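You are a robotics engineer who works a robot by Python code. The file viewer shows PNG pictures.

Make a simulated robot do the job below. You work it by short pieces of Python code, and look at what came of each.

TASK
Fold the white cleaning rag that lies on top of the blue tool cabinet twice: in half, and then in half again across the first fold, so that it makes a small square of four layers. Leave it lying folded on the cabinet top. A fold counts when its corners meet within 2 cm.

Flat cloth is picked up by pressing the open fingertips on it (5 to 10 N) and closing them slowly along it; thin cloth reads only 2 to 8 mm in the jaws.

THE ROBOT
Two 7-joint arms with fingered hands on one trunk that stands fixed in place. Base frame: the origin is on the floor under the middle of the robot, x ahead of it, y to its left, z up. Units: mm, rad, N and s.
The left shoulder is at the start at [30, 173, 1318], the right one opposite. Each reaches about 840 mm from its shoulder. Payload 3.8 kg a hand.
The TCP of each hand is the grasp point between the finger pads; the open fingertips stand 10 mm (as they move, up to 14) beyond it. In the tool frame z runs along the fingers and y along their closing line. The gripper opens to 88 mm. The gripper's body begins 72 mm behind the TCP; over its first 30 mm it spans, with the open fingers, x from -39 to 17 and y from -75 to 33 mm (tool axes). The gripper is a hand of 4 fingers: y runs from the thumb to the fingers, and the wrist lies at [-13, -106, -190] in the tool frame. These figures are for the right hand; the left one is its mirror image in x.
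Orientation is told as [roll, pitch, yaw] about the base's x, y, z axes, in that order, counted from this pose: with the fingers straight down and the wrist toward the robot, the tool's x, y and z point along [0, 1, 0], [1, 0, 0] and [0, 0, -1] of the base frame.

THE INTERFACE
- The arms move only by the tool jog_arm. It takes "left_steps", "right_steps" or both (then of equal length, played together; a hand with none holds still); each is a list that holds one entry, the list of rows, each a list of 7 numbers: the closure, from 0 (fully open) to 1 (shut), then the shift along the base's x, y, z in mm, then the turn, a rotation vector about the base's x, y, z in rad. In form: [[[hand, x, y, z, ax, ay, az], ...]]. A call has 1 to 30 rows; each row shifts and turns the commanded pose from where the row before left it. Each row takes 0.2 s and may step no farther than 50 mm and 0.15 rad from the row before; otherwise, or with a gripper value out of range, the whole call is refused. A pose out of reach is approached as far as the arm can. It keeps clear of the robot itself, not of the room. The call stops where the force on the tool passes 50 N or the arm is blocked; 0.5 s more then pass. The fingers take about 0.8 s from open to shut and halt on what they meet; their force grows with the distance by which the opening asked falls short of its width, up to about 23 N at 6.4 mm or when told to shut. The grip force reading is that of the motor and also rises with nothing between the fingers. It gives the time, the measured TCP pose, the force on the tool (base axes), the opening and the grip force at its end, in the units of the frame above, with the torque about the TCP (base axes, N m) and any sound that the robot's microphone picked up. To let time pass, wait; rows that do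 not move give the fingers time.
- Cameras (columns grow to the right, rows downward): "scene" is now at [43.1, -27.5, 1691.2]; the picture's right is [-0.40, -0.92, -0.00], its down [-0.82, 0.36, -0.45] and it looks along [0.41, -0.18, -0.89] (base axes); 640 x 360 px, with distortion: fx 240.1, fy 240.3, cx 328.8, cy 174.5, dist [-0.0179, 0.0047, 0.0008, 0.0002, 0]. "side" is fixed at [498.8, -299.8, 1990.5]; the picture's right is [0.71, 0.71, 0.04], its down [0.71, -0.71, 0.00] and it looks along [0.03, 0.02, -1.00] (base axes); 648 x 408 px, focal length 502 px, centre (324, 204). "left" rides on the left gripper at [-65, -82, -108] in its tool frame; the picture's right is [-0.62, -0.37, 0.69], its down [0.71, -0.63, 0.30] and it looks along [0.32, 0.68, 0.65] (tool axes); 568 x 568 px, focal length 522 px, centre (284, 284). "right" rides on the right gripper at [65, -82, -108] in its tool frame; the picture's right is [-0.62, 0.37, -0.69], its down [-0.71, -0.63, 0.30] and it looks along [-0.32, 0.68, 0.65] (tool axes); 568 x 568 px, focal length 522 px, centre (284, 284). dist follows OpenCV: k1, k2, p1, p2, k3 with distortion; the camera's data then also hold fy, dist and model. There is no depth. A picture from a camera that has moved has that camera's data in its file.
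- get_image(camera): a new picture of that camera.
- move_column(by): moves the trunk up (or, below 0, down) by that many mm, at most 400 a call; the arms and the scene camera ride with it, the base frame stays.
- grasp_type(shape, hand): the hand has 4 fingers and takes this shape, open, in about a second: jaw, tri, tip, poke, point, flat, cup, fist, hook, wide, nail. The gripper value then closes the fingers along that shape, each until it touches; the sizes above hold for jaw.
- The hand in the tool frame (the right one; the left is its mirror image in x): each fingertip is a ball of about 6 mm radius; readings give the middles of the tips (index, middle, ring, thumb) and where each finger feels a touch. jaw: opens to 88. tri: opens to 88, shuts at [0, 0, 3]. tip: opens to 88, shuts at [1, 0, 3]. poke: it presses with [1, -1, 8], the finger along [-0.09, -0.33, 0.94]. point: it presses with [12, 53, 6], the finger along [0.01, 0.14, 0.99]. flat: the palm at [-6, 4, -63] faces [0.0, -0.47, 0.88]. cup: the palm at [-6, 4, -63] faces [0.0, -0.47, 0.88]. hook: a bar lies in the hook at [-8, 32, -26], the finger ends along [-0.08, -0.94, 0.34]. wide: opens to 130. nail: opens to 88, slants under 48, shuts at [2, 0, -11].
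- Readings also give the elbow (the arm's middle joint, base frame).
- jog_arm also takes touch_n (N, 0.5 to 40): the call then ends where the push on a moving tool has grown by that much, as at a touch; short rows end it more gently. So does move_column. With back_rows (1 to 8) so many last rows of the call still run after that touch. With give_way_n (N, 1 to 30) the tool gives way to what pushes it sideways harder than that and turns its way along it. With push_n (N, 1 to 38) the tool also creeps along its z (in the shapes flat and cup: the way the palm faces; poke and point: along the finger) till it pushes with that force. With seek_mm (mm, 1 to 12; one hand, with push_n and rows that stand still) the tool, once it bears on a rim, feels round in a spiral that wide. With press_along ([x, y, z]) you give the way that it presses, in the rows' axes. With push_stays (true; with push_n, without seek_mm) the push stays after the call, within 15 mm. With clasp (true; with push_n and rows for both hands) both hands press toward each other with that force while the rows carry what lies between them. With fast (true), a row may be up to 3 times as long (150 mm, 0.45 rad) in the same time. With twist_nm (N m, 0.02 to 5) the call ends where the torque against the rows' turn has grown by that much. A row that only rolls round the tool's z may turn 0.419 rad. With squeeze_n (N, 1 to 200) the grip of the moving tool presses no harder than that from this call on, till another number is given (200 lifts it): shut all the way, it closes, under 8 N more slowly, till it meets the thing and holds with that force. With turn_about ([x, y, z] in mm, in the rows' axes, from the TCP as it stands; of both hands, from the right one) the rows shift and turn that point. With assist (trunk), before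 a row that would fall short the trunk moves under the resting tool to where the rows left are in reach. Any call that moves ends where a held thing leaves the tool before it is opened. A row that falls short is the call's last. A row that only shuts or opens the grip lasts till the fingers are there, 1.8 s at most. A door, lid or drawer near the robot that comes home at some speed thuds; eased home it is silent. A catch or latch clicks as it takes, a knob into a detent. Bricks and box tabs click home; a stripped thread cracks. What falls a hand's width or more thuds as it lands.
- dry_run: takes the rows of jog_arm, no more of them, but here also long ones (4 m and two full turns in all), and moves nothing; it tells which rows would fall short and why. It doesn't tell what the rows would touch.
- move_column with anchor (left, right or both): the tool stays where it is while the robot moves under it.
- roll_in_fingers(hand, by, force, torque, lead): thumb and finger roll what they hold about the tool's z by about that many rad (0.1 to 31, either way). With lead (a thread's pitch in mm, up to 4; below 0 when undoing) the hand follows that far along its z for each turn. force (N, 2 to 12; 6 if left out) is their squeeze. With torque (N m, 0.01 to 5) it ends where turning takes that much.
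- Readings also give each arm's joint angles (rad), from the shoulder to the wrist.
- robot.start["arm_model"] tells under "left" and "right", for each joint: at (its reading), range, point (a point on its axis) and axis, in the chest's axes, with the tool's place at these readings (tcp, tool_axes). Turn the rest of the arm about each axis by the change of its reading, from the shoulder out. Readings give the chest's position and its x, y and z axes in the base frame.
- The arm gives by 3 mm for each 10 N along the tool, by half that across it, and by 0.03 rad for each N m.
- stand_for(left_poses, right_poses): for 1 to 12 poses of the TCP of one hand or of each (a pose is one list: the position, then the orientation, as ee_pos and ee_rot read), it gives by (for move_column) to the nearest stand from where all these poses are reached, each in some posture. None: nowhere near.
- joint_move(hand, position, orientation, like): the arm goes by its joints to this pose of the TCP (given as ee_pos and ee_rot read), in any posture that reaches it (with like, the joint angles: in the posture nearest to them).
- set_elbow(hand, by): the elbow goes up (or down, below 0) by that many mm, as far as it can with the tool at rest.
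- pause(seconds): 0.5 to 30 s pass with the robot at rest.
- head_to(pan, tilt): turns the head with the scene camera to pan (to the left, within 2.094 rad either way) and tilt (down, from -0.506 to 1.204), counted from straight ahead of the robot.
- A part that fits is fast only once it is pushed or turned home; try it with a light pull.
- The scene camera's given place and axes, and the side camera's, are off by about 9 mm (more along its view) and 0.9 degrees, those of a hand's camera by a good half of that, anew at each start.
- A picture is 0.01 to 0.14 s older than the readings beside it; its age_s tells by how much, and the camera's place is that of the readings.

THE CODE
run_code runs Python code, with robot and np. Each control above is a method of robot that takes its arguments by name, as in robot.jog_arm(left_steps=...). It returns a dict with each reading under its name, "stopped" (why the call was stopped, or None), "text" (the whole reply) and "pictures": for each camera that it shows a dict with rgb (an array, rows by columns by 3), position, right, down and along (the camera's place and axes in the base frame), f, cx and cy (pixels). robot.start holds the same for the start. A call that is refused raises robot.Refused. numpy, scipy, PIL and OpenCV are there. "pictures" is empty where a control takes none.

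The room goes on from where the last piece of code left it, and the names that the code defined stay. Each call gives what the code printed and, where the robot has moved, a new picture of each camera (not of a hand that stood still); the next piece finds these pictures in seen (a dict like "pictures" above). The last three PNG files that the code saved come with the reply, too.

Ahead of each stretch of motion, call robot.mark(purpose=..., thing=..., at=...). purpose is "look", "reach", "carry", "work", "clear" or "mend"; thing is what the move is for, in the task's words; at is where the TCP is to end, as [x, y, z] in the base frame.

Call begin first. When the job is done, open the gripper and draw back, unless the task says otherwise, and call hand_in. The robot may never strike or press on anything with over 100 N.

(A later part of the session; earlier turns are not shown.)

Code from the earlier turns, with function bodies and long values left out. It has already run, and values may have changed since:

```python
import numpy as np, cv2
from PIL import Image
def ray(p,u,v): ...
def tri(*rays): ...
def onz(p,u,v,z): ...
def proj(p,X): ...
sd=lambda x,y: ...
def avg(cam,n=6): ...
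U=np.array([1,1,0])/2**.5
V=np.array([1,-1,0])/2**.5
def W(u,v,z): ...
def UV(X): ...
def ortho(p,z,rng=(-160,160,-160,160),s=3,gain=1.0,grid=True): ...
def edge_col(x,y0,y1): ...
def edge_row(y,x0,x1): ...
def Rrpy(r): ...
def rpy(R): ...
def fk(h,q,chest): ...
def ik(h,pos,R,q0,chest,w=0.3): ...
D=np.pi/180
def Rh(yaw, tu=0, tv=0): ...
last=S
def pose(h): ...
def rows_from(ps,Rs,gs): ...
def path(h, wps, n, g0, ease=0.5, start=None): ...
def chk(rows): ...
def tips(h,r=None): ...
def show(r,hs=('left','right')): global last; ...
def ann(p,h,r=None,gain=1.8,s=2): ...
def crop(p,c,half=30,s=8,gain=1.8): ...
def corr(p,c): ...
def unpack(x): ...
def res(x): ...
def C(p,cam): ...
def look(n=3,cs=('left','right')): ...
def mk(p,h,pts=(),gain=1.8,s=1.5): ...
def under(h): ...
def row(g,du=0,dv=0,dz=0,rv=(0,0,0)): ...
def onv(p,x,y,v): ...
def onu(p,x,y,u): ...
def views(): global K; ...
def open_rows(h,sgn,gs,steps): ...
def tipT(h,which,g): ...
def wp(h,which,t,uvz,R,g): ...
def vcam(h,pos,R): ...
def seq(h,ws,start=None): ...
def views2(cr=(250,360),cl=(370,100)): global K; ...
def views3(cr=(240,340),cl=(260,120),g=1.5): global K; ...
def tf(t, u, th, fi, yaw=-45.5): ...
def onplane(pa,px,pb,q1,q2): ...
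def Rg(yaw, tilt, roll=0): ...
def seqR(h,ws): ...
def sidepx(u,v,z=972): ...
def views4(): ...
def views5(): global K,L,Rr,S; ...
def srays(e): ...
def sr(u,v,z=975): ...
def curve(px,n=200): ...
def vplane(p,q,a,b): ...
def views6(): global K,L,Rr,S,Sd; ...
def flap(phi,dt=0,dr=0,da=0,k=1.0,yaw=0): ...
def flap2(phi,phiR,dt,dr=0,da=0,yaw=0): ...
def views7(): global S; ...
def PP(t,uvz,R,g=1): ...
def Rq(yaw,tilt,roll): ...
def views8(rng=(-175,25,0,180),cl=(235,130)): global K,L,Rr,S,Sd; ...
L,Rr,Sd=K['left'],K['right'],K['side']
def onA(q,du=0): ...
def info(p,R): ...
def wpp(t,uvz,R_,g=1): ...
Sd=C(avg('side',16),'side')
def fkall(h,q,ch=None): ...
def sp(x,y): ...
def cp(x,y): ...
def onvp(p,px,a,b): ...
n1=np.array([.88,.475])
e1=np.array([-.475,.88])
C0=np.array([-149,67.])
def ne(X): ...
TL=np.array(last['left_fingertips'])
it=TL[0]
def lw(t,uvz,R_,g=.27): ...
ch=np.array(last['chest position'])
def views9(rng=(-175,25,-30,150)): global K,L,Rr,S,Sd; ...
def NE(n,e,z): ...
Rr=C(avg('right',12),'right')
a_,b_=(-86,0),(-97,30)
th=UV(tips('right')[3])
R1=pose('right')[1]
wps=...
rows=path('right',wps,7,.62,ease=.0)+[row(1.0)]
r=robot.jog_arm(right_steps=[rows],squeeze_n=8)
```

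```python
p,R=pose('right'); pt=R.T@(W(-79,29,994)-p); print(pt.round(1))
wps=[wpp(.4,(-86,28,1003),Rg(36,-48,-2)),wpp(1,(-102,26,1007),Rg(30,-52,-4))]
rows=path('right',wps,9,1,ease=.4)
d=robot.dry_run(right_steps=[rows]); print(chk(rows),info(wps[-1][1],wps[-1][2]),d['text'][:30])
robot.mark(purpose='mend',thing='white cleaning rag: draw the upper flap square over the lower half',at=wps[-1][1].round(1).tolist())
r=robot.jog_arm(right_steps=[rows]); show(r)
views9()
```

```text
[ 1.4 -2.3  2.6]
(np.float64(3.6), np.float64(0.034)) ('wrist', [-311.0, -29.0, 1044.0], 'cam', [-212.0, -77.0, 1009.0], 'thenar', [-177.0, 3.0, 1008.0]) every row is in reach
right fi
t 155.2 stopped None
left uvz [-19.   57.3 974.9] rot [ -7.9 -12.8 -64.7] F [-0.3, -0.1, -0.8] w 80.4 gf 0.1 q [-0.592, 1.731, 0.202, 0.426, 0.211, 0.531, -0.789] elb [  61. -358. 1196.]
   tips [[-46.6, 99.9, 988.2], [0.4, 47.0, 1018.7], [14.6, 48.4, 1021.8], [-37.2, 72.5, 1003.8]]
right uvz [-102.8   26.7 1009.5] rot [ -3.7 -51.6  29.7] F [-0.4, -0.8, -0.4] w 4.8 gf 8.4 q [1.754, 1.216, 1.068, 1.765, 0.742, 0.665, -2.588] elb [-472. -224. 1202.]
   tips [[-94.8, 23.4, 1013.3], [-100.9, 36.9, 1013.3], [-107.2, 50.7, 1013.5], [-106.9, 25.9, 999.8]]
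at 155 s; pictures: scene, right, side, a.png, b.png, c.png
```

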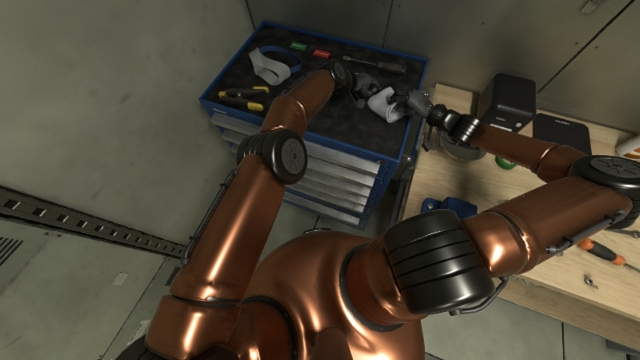

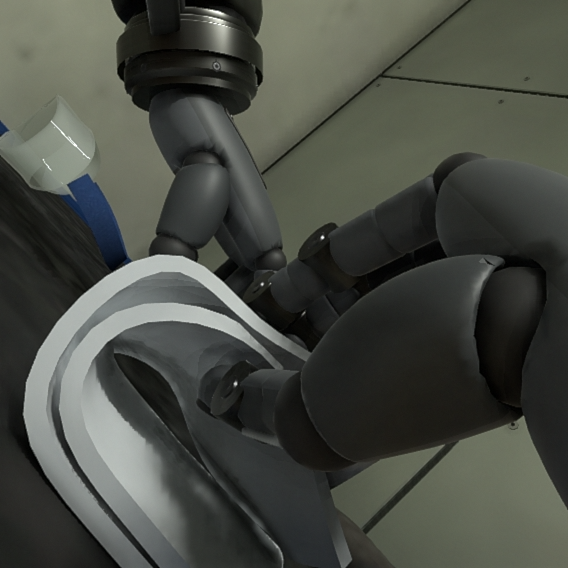

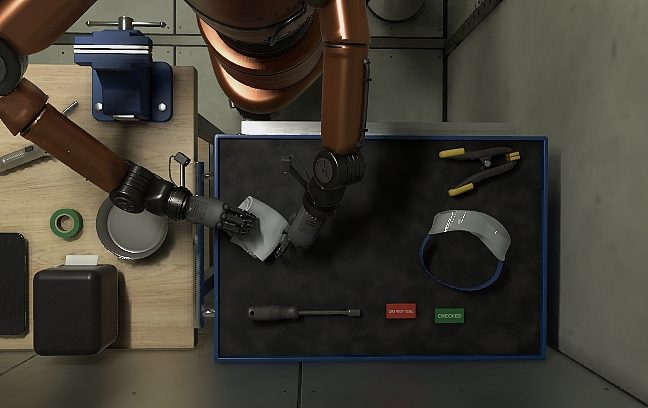

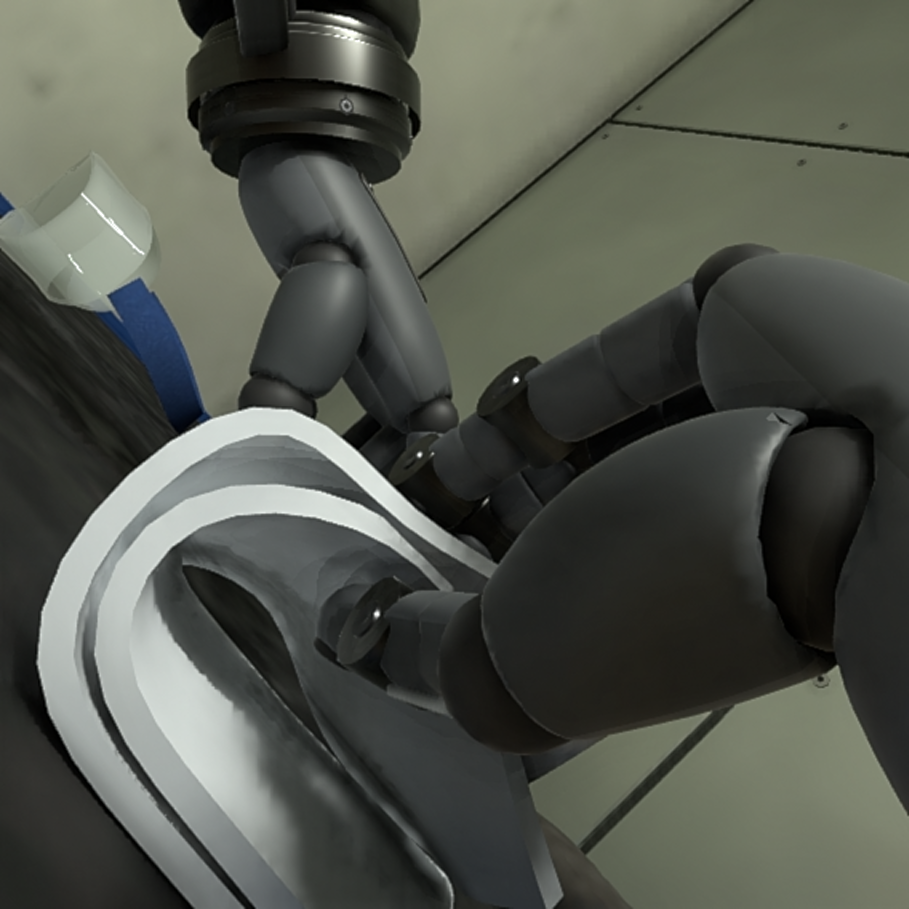

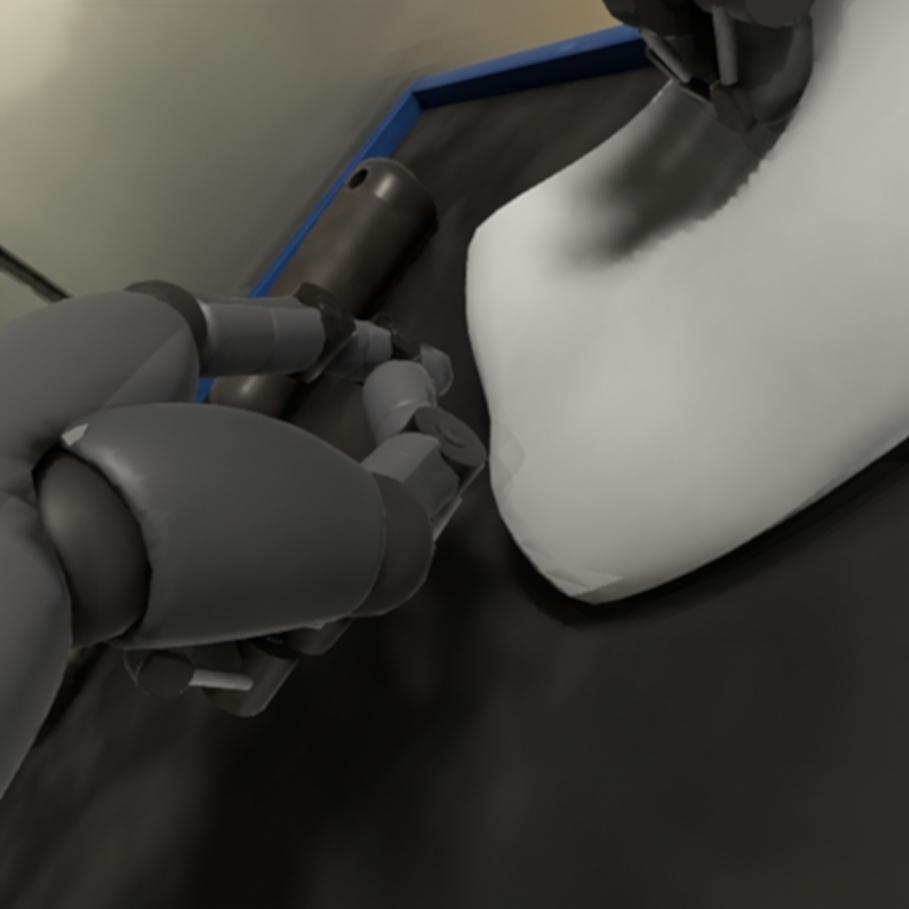

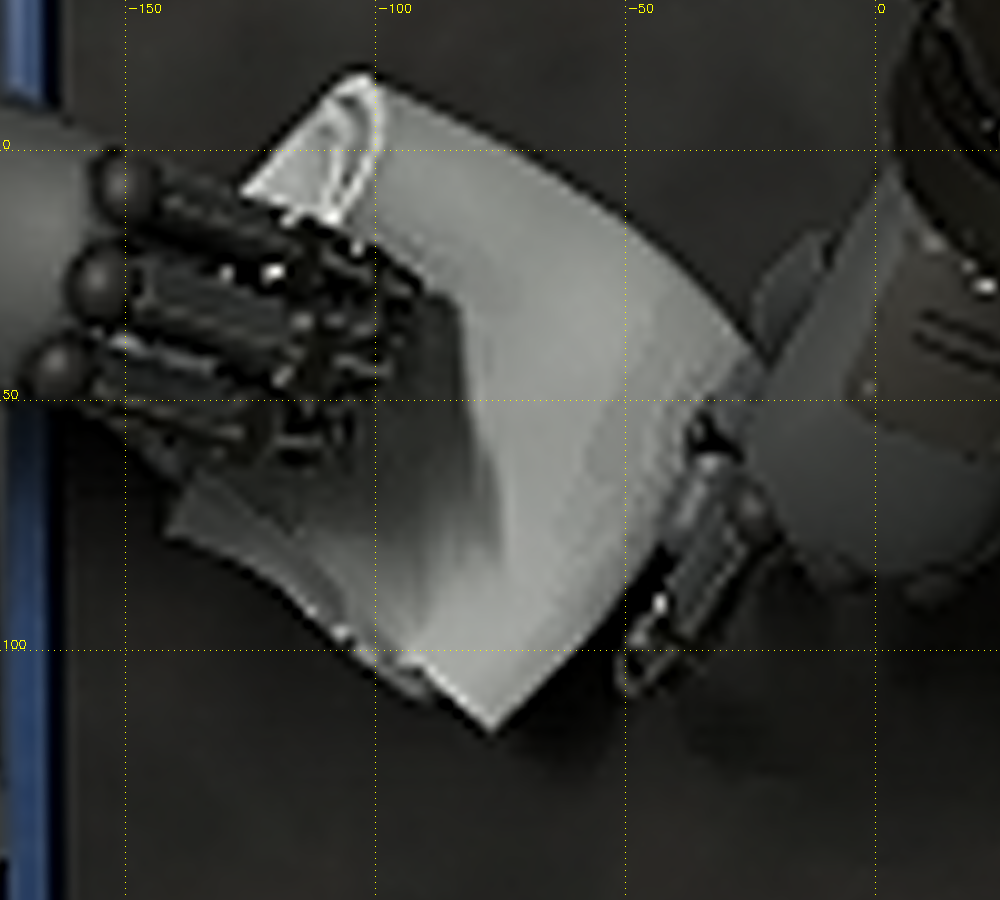

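```python
Sd=C(avg('side',16),'side'); S=avg('scene',12)
Image.fromarray(ortho(Sd,978,rng=(-180,-60,10,130),s=8,gain=1.9)).save('c.png')
Image.fromarray(crop(S,(392,103),26,17,1.5)).save('b.png')
Image.fromarray(crop(Rr,(300,480),88,6,1.8)).save('a.png')
for nm,cam,px,uv in (('UF',L,(477/1.6,230/1.6),(-77,117)),('B',Rr,(556/1.6,905/1.6),(-142,77))):
    X,e=tri(ray(cam,*px),sr(*uv,978)); print(nm,UV(X).round(1),e)
```

```text
UF [-78.6 114.4 991.8] [3.0, 3.0]
B [-138.8   75.2  995.8] [0.5, 0.5]
at 155 s; pictures: c.png, b.png, a.png
```

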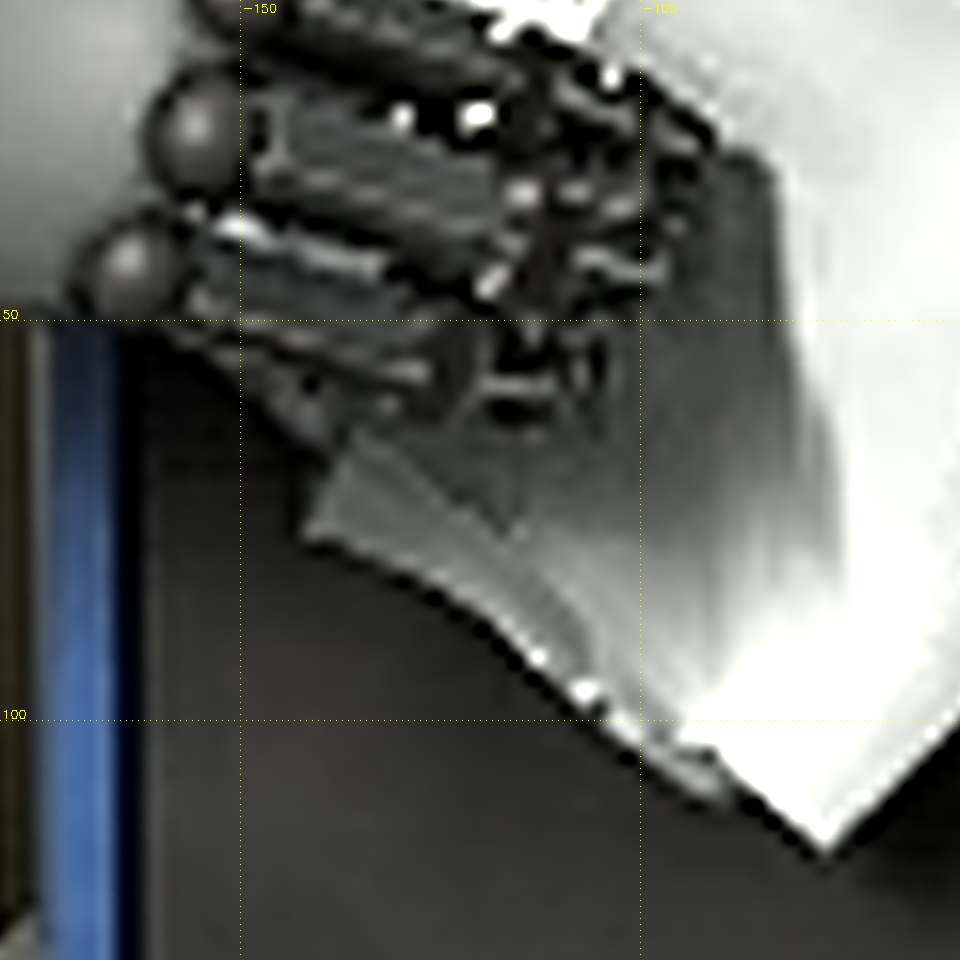

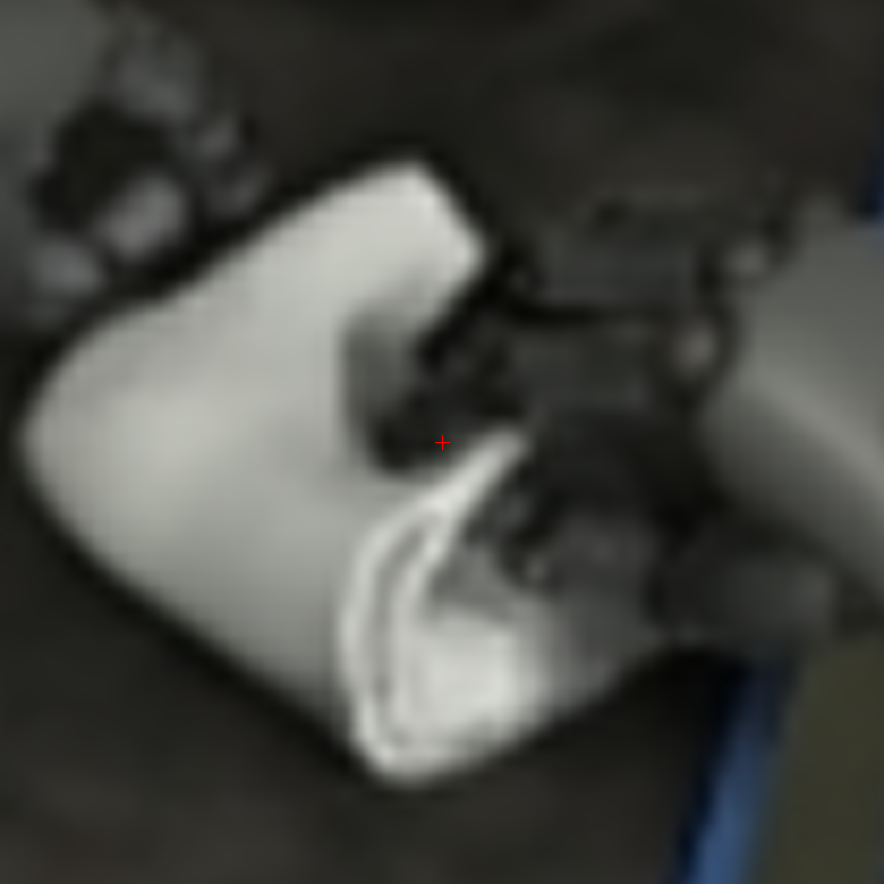

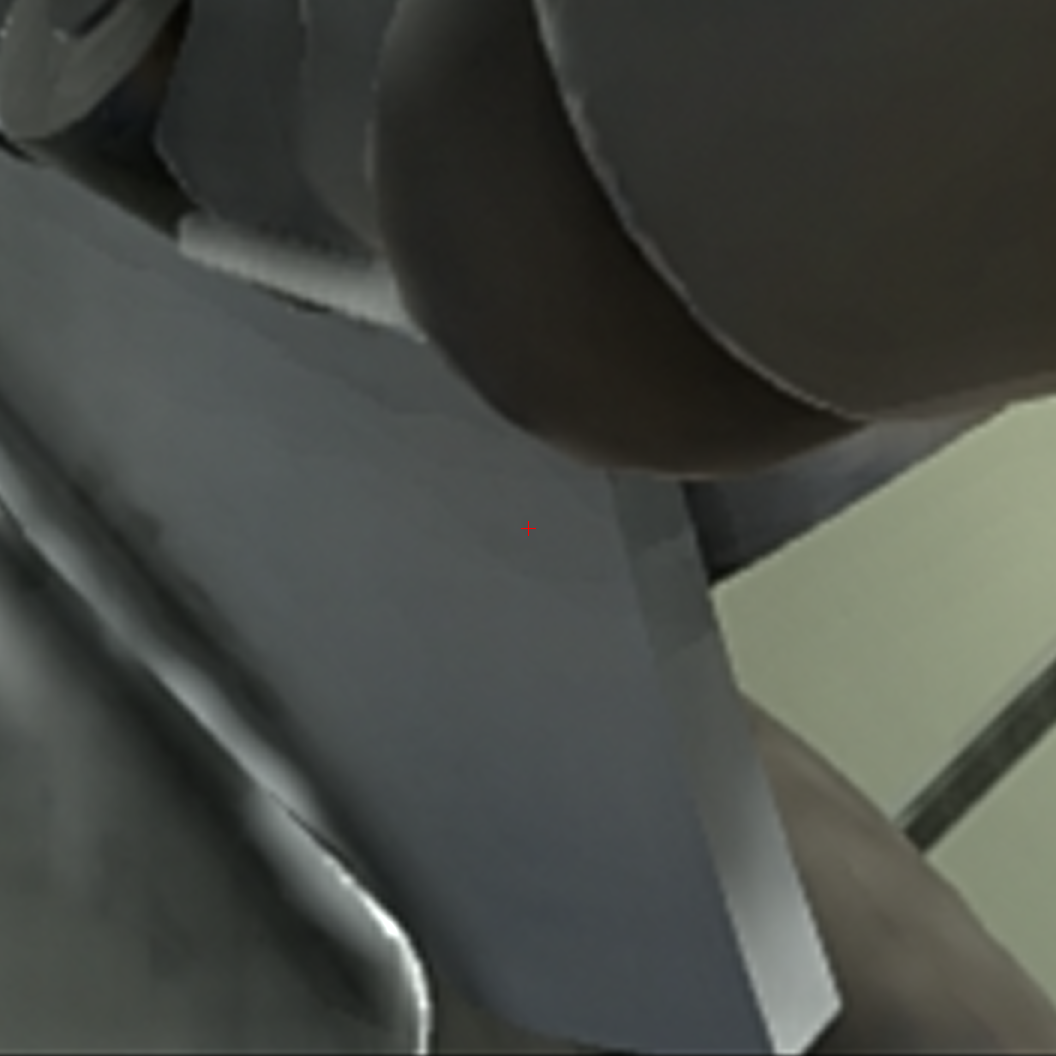

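```python
TJ=np.array([-14,5,-31.])  # left thumb's last joint in the point shape (estimate)
print('joint est now',UV(pose('left')[0]+pose('left')[1]@TJ).round(0))
def frame(c,th):
    global C0,n1,e1
    C0=np.array(c,float); n1=np.array([np.cos(th*D),np.sin(th*D)]); e1=np.array([-n1[1],n1[0]])
frame((-120,-22),35)
for yaw,ti,ro in ((-85,0,-20),(-85,0,-10),(-80,0,-25),(-75,5,-25),(-95,-5,-10),(-95,0,-15),(-100,-5,-5),(-70,0,-35)):
    R1=Rg(yaw,ti,ro); out=[]
    for uvz in (NE(122,-18,985),NE(87,-16,980),NE(110,-16,980)):
        p1=W(*uvz)-R1@it; q,e=ik('left',p1,R1,last['left_joint angles'],ch); out.append((float(round(e,1)),float(round(q[3],2))))
    p1=W(*NE(87,-16,980))-R1@it; fd=R1@[0,.14,.99]; fd=np.array([fd@U,fd@V])
    print(yaw,ti,ro,out,'thumb',ne(UV(p1+R1@TL[3])),'joint',ne(UV(p1+R1@TJ)),'mid',ne(UV(p1+R1@TL[1])),'cam',UV(p1+R1@np.array([-65,-82,-108])).round(0),'fdir',np.round([fd@n1,fd@e1],2))
```

```text
joint est now [ -27.   52. 1008.]
-85 0 -20 [(27.3, 0.23), (11.4, 0.23), (22.6, 0.23)] thumb [  91.6  -42.4 1003.2] joint [  99.5  -64.4 1009.6] mid [ 125.7  -72.9 1016.4] cam [  38.  -98. 1099.] fdir [-0.35  0.11]
-85 0 -10 [(10.3, 0.23), (0.0, 0.54), (5.7, 0.23)] thumb [  87.5  -42.8 1003.3] joint [  94.2  -64.9 1010.6] mid [ 118.9  -73.5 1021.7] cam [  22. -111. 1095.] fdir [-0.18  0.12]
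-80 0 -25 [(24.5, 0.23), (8.5, 0.23), (19.8, 0.23)] thumb [  91.3  -42.7 1002.9] joint [  97.8  -65.3 1008.7] mid [ 123.6  -76.1 1013.3] cam [  36.  -99. 1100.] fdir [-0.42  0.14]
-75 5 -25 [(20.0, 0.23), (4.3, 0.23), (15.4, 0.23)] thumb [  89.1  -40.9 1005.2] joint [  93.7  -63.4 1012.9] mid [ 118.5  -75.9 1018.5] cam [  21.  -95. 1112.] fdir [-0.41  0.1 ]
-95 -5 -10 [(25.8, 0.23), (9.8, 0.23), (21.1, 0.23)] thumb [  92.7  -44.1 1000.8] joint [ 103.2  -65.2 1006.1] mid [ 129.3  -70.4 1016.3] cam [  50. -105. 1083.] fdir [-0.22  0.17]
-95 0 -15 [(39.3, 0.23), (23.5, 0.23), (34.6, 0.23)] thumb [  94.1  -41.7 1003.3] joint [ 105.2  -62.2 1010.2] mid [ 131.8  -66.2 1019.2] cam [  50.  -91. 1098.] fdir [-0.28  0.07]
-100 -5 -5 [(26.2, 0.23), (10.3, 0.23), (21.5, 0.23)] thumb [  93.2  -44.2 1000.6] joint [ 105.   -64.6 1006.3] mid [ 130.4  -68.  1018.5] cam [  55. -105. 1080.] fdir [-0.16  0.18]
-70 0 -35 [(15.6, 0.23), (0.0, 0.33), (10.9, 0.23)] thumb [  90.5  -43.7 1001.8] joint [  93.8  -67.3 1006.4] mid [ 117.8  -82.5 1006.5] cam [  34. -101. 1099.] fdir [-0.53  0.24]
at 155 s; pictures: none, as the robot has not moved
```

```python
wr=[wpp(.3,(-99,20,1006),Rg(34,-51,-3)),wpp(1,(-85,-12,1005),Rg(44,-49,0))]
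wl=[lw(.3,(-32,92,998),Rg(-68,-11,-8)),lw(1,(-12,55,1008),Rg(-76,-6,-9))]
rr=path('right',wr,9,1,ease=.3); rl=path('left',wl,9,.27,ease=.3)
d=robot.dry_run(right_steps=[rr],left_steps=[rl]); print(chk(rr),chk(rl),info(wr[-1][1],wr[-1][2]),d['text'][:100])
robot.mark(purpose='mend',thing='white cleaning rag: slide it into reach of both hands',at=wr[-1][1].round(1).tolist())
r=robot.jog_arm(right_steps=[rr],left_steps=[rl]); show(r)
views9(rng=(-170,30,-70,110))
```

```text
(np.float64(6.6), np.float64(0.041)) (np.float64(8.6), np.float64(0.031)) ('wrist', [-299.0, -1.0, 1053.0], 'cam', [-220.0, -78.0, 1017.0], 'thenar', [-164.0, -12.0, 1010.0]) every row is in reach
left fingertips at the last pose, as now bent (base frame): [[529.0, -365.0, 1
t 157.5 stopped None
left uvz [  26.5   16.2 1001. ] rot [ -9.4  -6.  -75.8] F [-0.6, -0.2, -0.4] w 80.4 gf 0.0 q [-0.517, 1.637, 0.188, 0.429, 0.209, 0.852, -0.922] elb [  93. -366. 1218.]
   tips [[-9.4, 53.8, 1008.6], [45.7, 15.0, 1046.0], [59.3, 19.6, 1049.1], [4.5, 30.8, 1027.6]]
right uvz [ -83.8   -9.3 1009.8] rot [  0.1 -49.3  44.2] F [0.3, -0.4, 0.5] w 4.9 gf 8.2 q [1.59, 1.105, 0.911, 1.662, 0.597, 0.923, -2.391] elb [-439. -185. 1232.]
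   tips [[-77.0, -14.7, 1013.5], [-78.8, 0.0, 1013.0], [-80.7, 15.1, 1012.7], [-88.3, -9.2, 1000.2]]
at 157 s; pictures: scene, right, left, side, a.png, b.png, c.png
```

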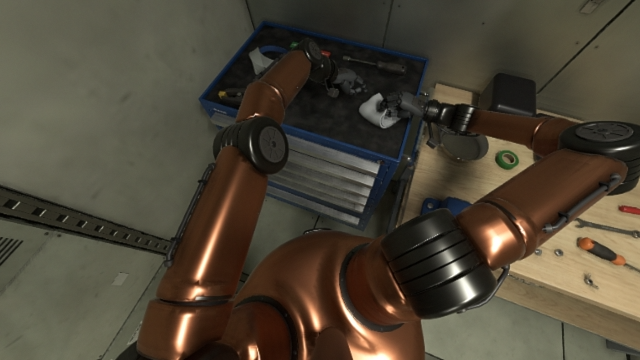

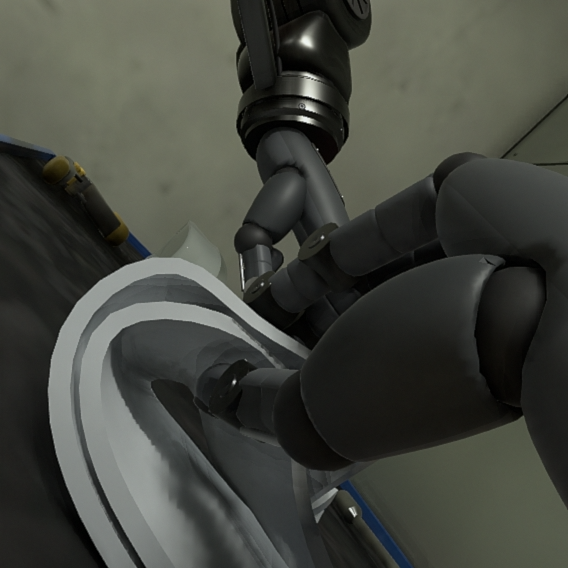

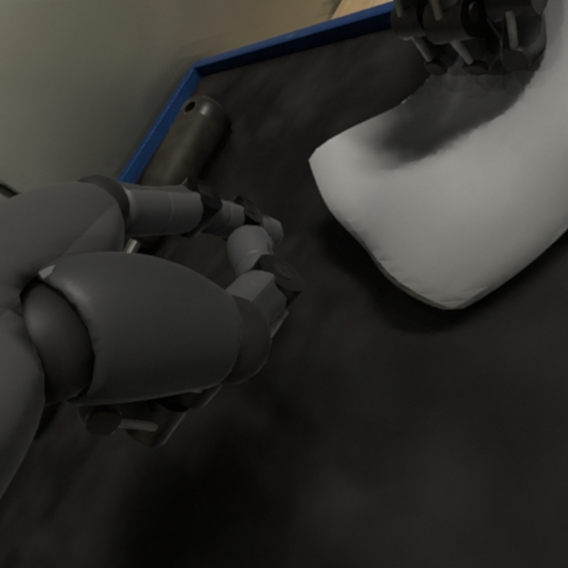

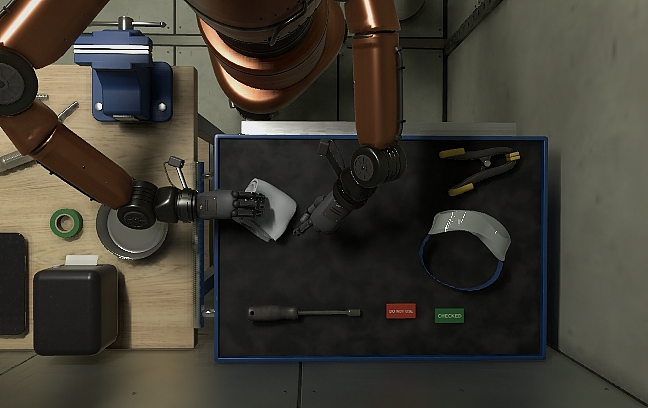

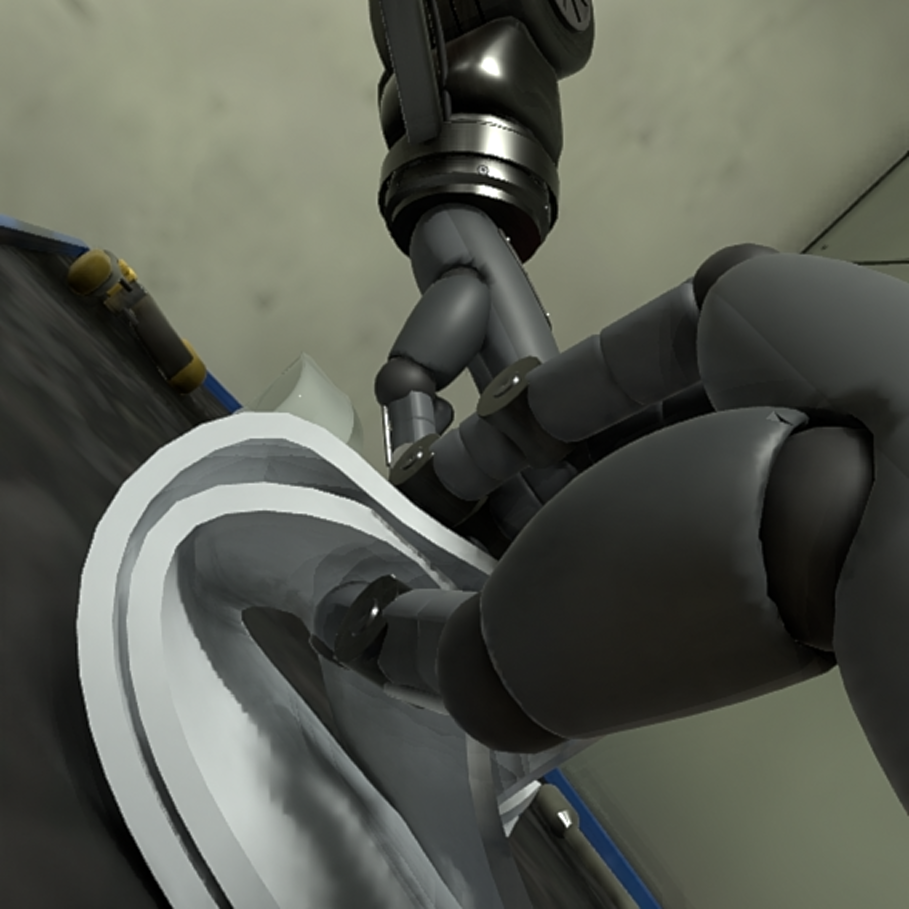

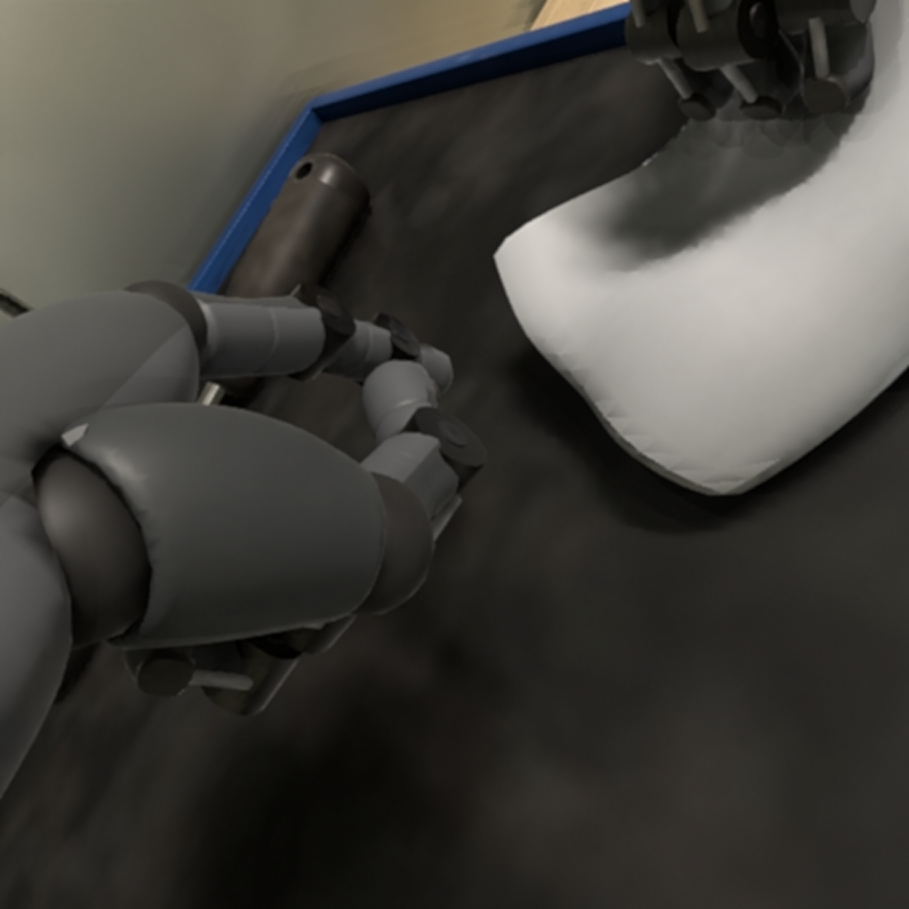

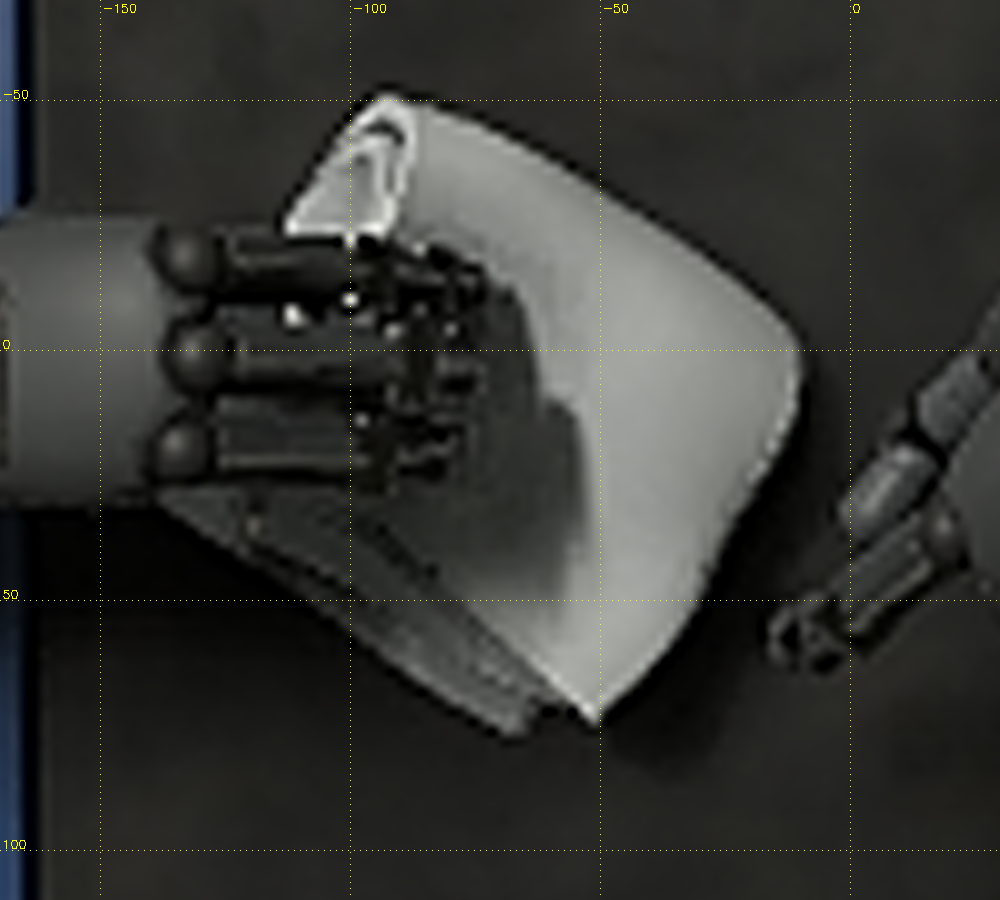

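```python
wr=[wpp(1,(-67,-54,1005),Rg(56,-48,0))]
wl=[lw(1,(10,10,996),Rg(-80,-2,-10))]
rr=path('right',wr,9,1,ease=.3); rl=path('left',wl,9,.27,ease=.3)
d=robot.dry_run(right_steps=[rr],left_steps=[rl]); print(chk(rr),chk(rl),info(wr[-1][1],wr[-1][2]),d['text'][:100])
if d['text'].startswith('every'):
    robot.mark(purpose='mend',thing='white cleaning rag: slide it into reach of both hands',at=wr[-1][1].round(1).tolist())
    r=robot.jog_arm(right_steps=[rr],left_steps=[rl]); show(r)
    views9(rng=(-160,40,-115,65))
```

```text
(np.float64(6.0), np.float64(0.027)) (np.float64(6.6), np.float64(0.013)) ('wrist', [-273.0, 1.0, 1057.0], 'cam', [-212.0, -91.0, 1020.0], 'thenar', [-144.0, -38.0, 1011.0]) every row is in reach
left fingertips at the last pose, as now bent (base frame): [[510.0, -317.0, 9
t 159.6 stopped None
left uvz [ 51.3 -27.4 990.9] rot [-10.3  -2.2 -80.2] F [0.7, 0.6, 1.0] w 80.4 gf 0.1 q [-0.436, 1.482, 0.197, 0.745, 0.19, 0.801, -1.021] elb [ 125. -375. 1264.]
   tips [[12.5, 7.7, 995.3], [69.4, -24.3, 1036.3], [82.5, -18.5, 1039.4], [27.6, -13.0, 1016.0]]
right uvz [ -67.6  -53.6 1005.9] rot [  0.5 -48.   55.7] F [0.2, 0.3, -0.5] w 4.9 gf 7.8 q [1.52, 1.077, 0.859, 1.684, 0.492, 1.018, -2.353] elb [-423. -179. 1242.]
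   tips [[-61.9, -60.3, 1009.5], [-60.7, -45.6, 1009.0], [-59.5, -30.4, 1008.6], [-72.4, -53.6, 997.1]]
at 160 s; pictures: scene, right, left, side, a.png, b.png, c.png
```

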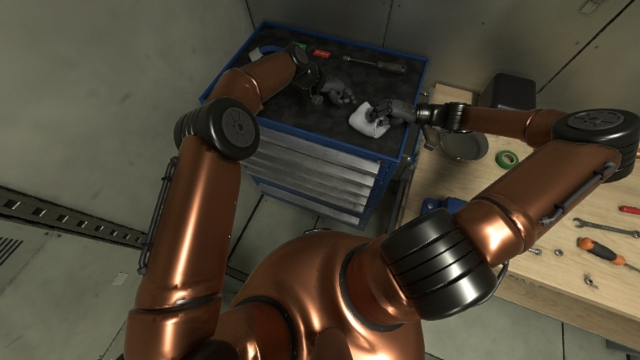

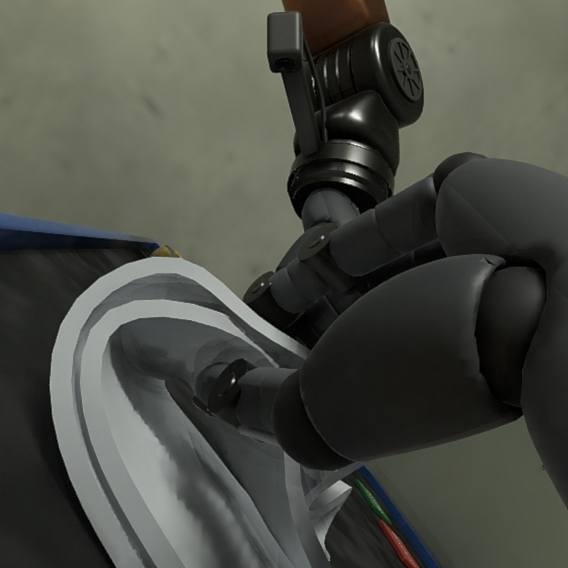

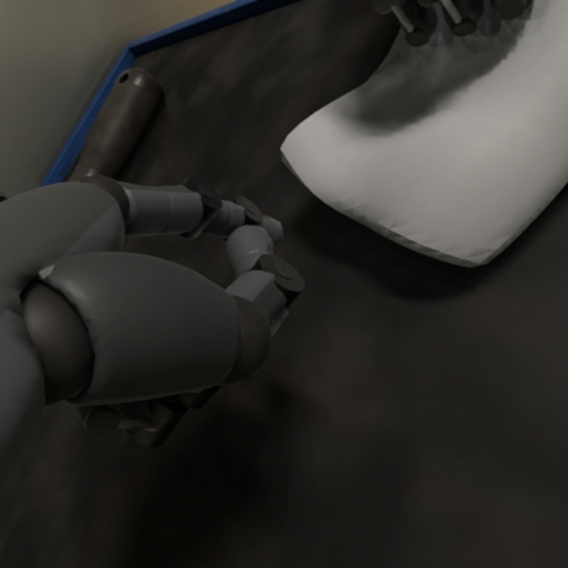

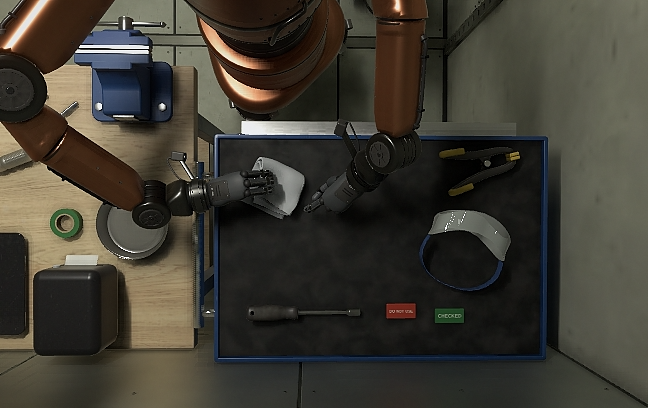

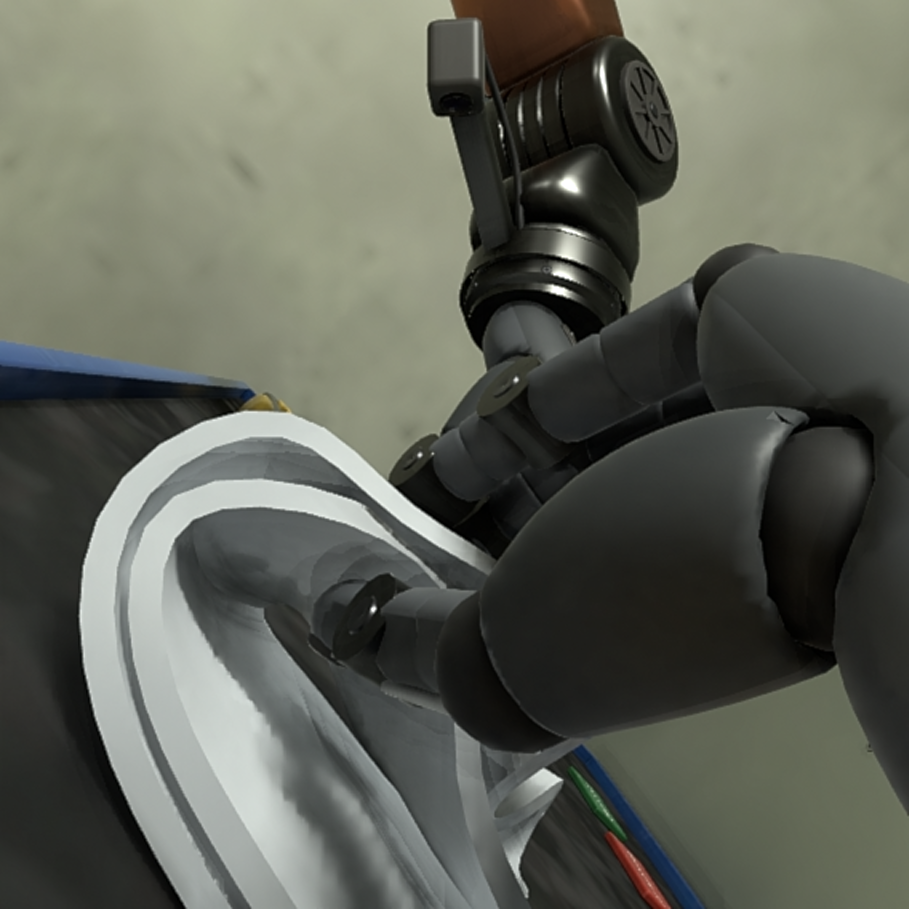

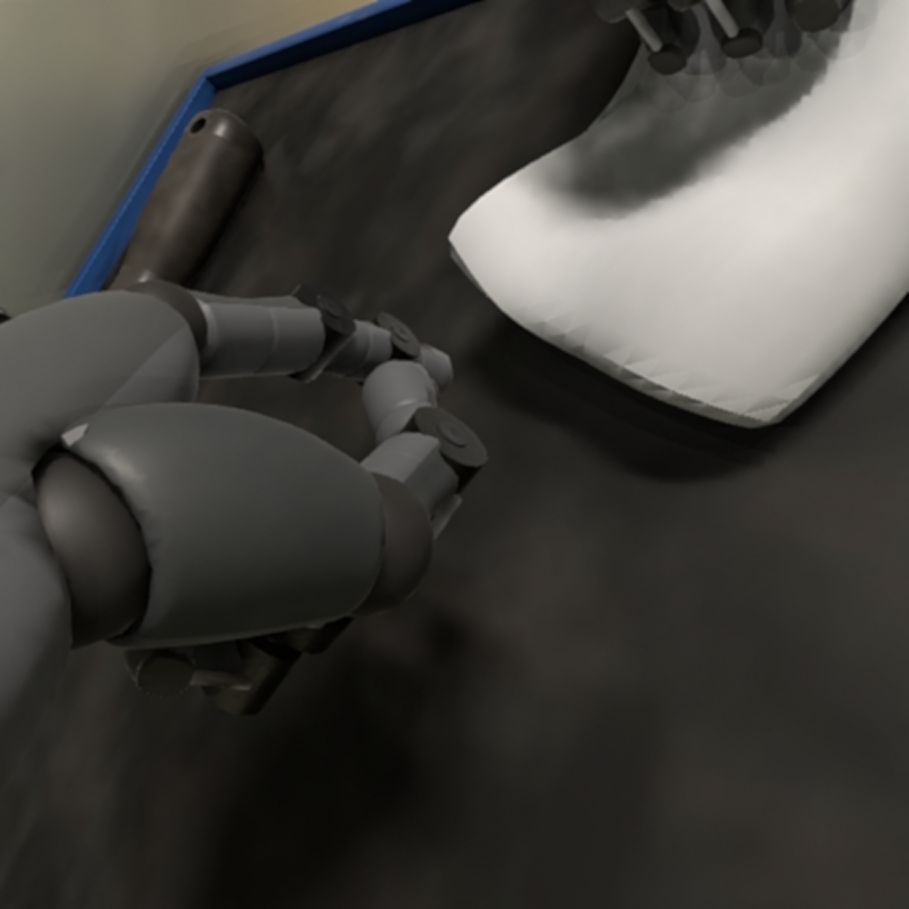

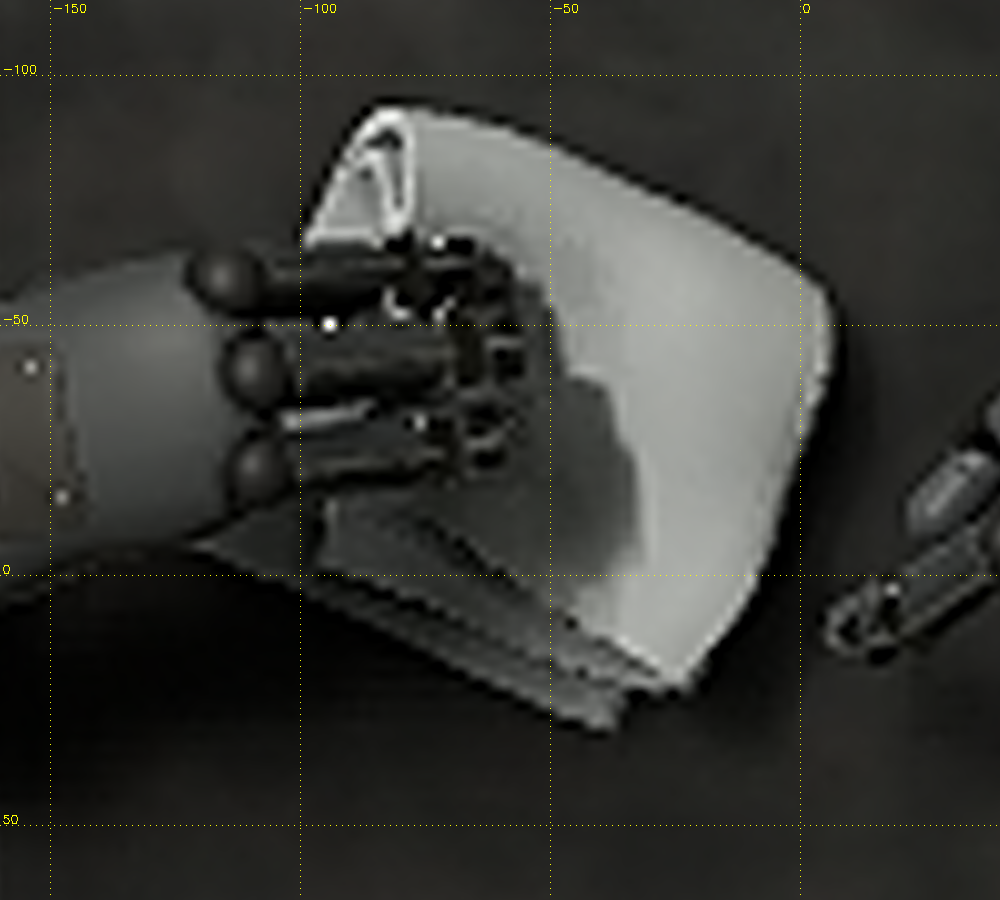

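```python
RL=Rg(-82,0,-10)
wl=[lw(.4,(-10,25,1000),Rg(-79,-1,-9)),lw(.75,(-33,33,992),Rg(-80,0,-9)),lw(1,(-40,28,985),RL)]
rl=path('left',wl,9,.27,ease=.5)
d=robot.dry_run(left_steps=[rl]); print(chk(rl),d['text'][:200])
if d['text'].startswith('every'):
    robot.mark(purpose='mend',thing='white cleaning rag: hold the lower half by its folded corner',at=wl[-1][1].round(1).tolist())
    r=robot.jog_arm(left_steps=[rl]); show(r)
    views9(rng=(-160,40,-115,65))
```

```text
(np.float64(11.9), np.float64(0.015)) every row is in reach
left fingertips at the last pose, as now bent (base frame): [[487.0, -365.0, 985.0], [507.0, -304.0, 1029.0], [520.0, -300.0, 1032.0], [484.0, -340.0, 1007.0]]
t 161.7 stopped None
left uvz [ 6.00e-01 -7.80e+00  9.84e+02] rot [ -9.7   0.1 -82. ] F [0.9, -0.4, 0.6] w 80.4 gf 0.1 q [-0.564, 1.642, 0.159, 0.461, 0.166, 0.925, -0.915] elb [  77. -359. 1224.]
   tips [[-39.4, 26.1, 986.3], [17.1, -2.9, 1029.9], [29.9, 3.3, 1033.2], [-24.3, 6.4, 1008.0]]
right uvz [ -67.7  -53.5 1006.1] rot [  0.3 -48.   55.8] F [-0.1, -0.1, -0.3] w 4.9 gf 8.0 q [1.52, 1.077, 0.86, 1.684, 0.492, 1.016, -2.354] elb [-423. -179. 1242.]
   tips [[-62.1, -60.2, 1009.7], [-60.8, -45.4, 1009.2], [-59.7, -30.3, 1008.8], [-72.5, -53.5, 997.3]]
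at 162 s; pictures: scene, left, side, a.png, b.png, c.png
```

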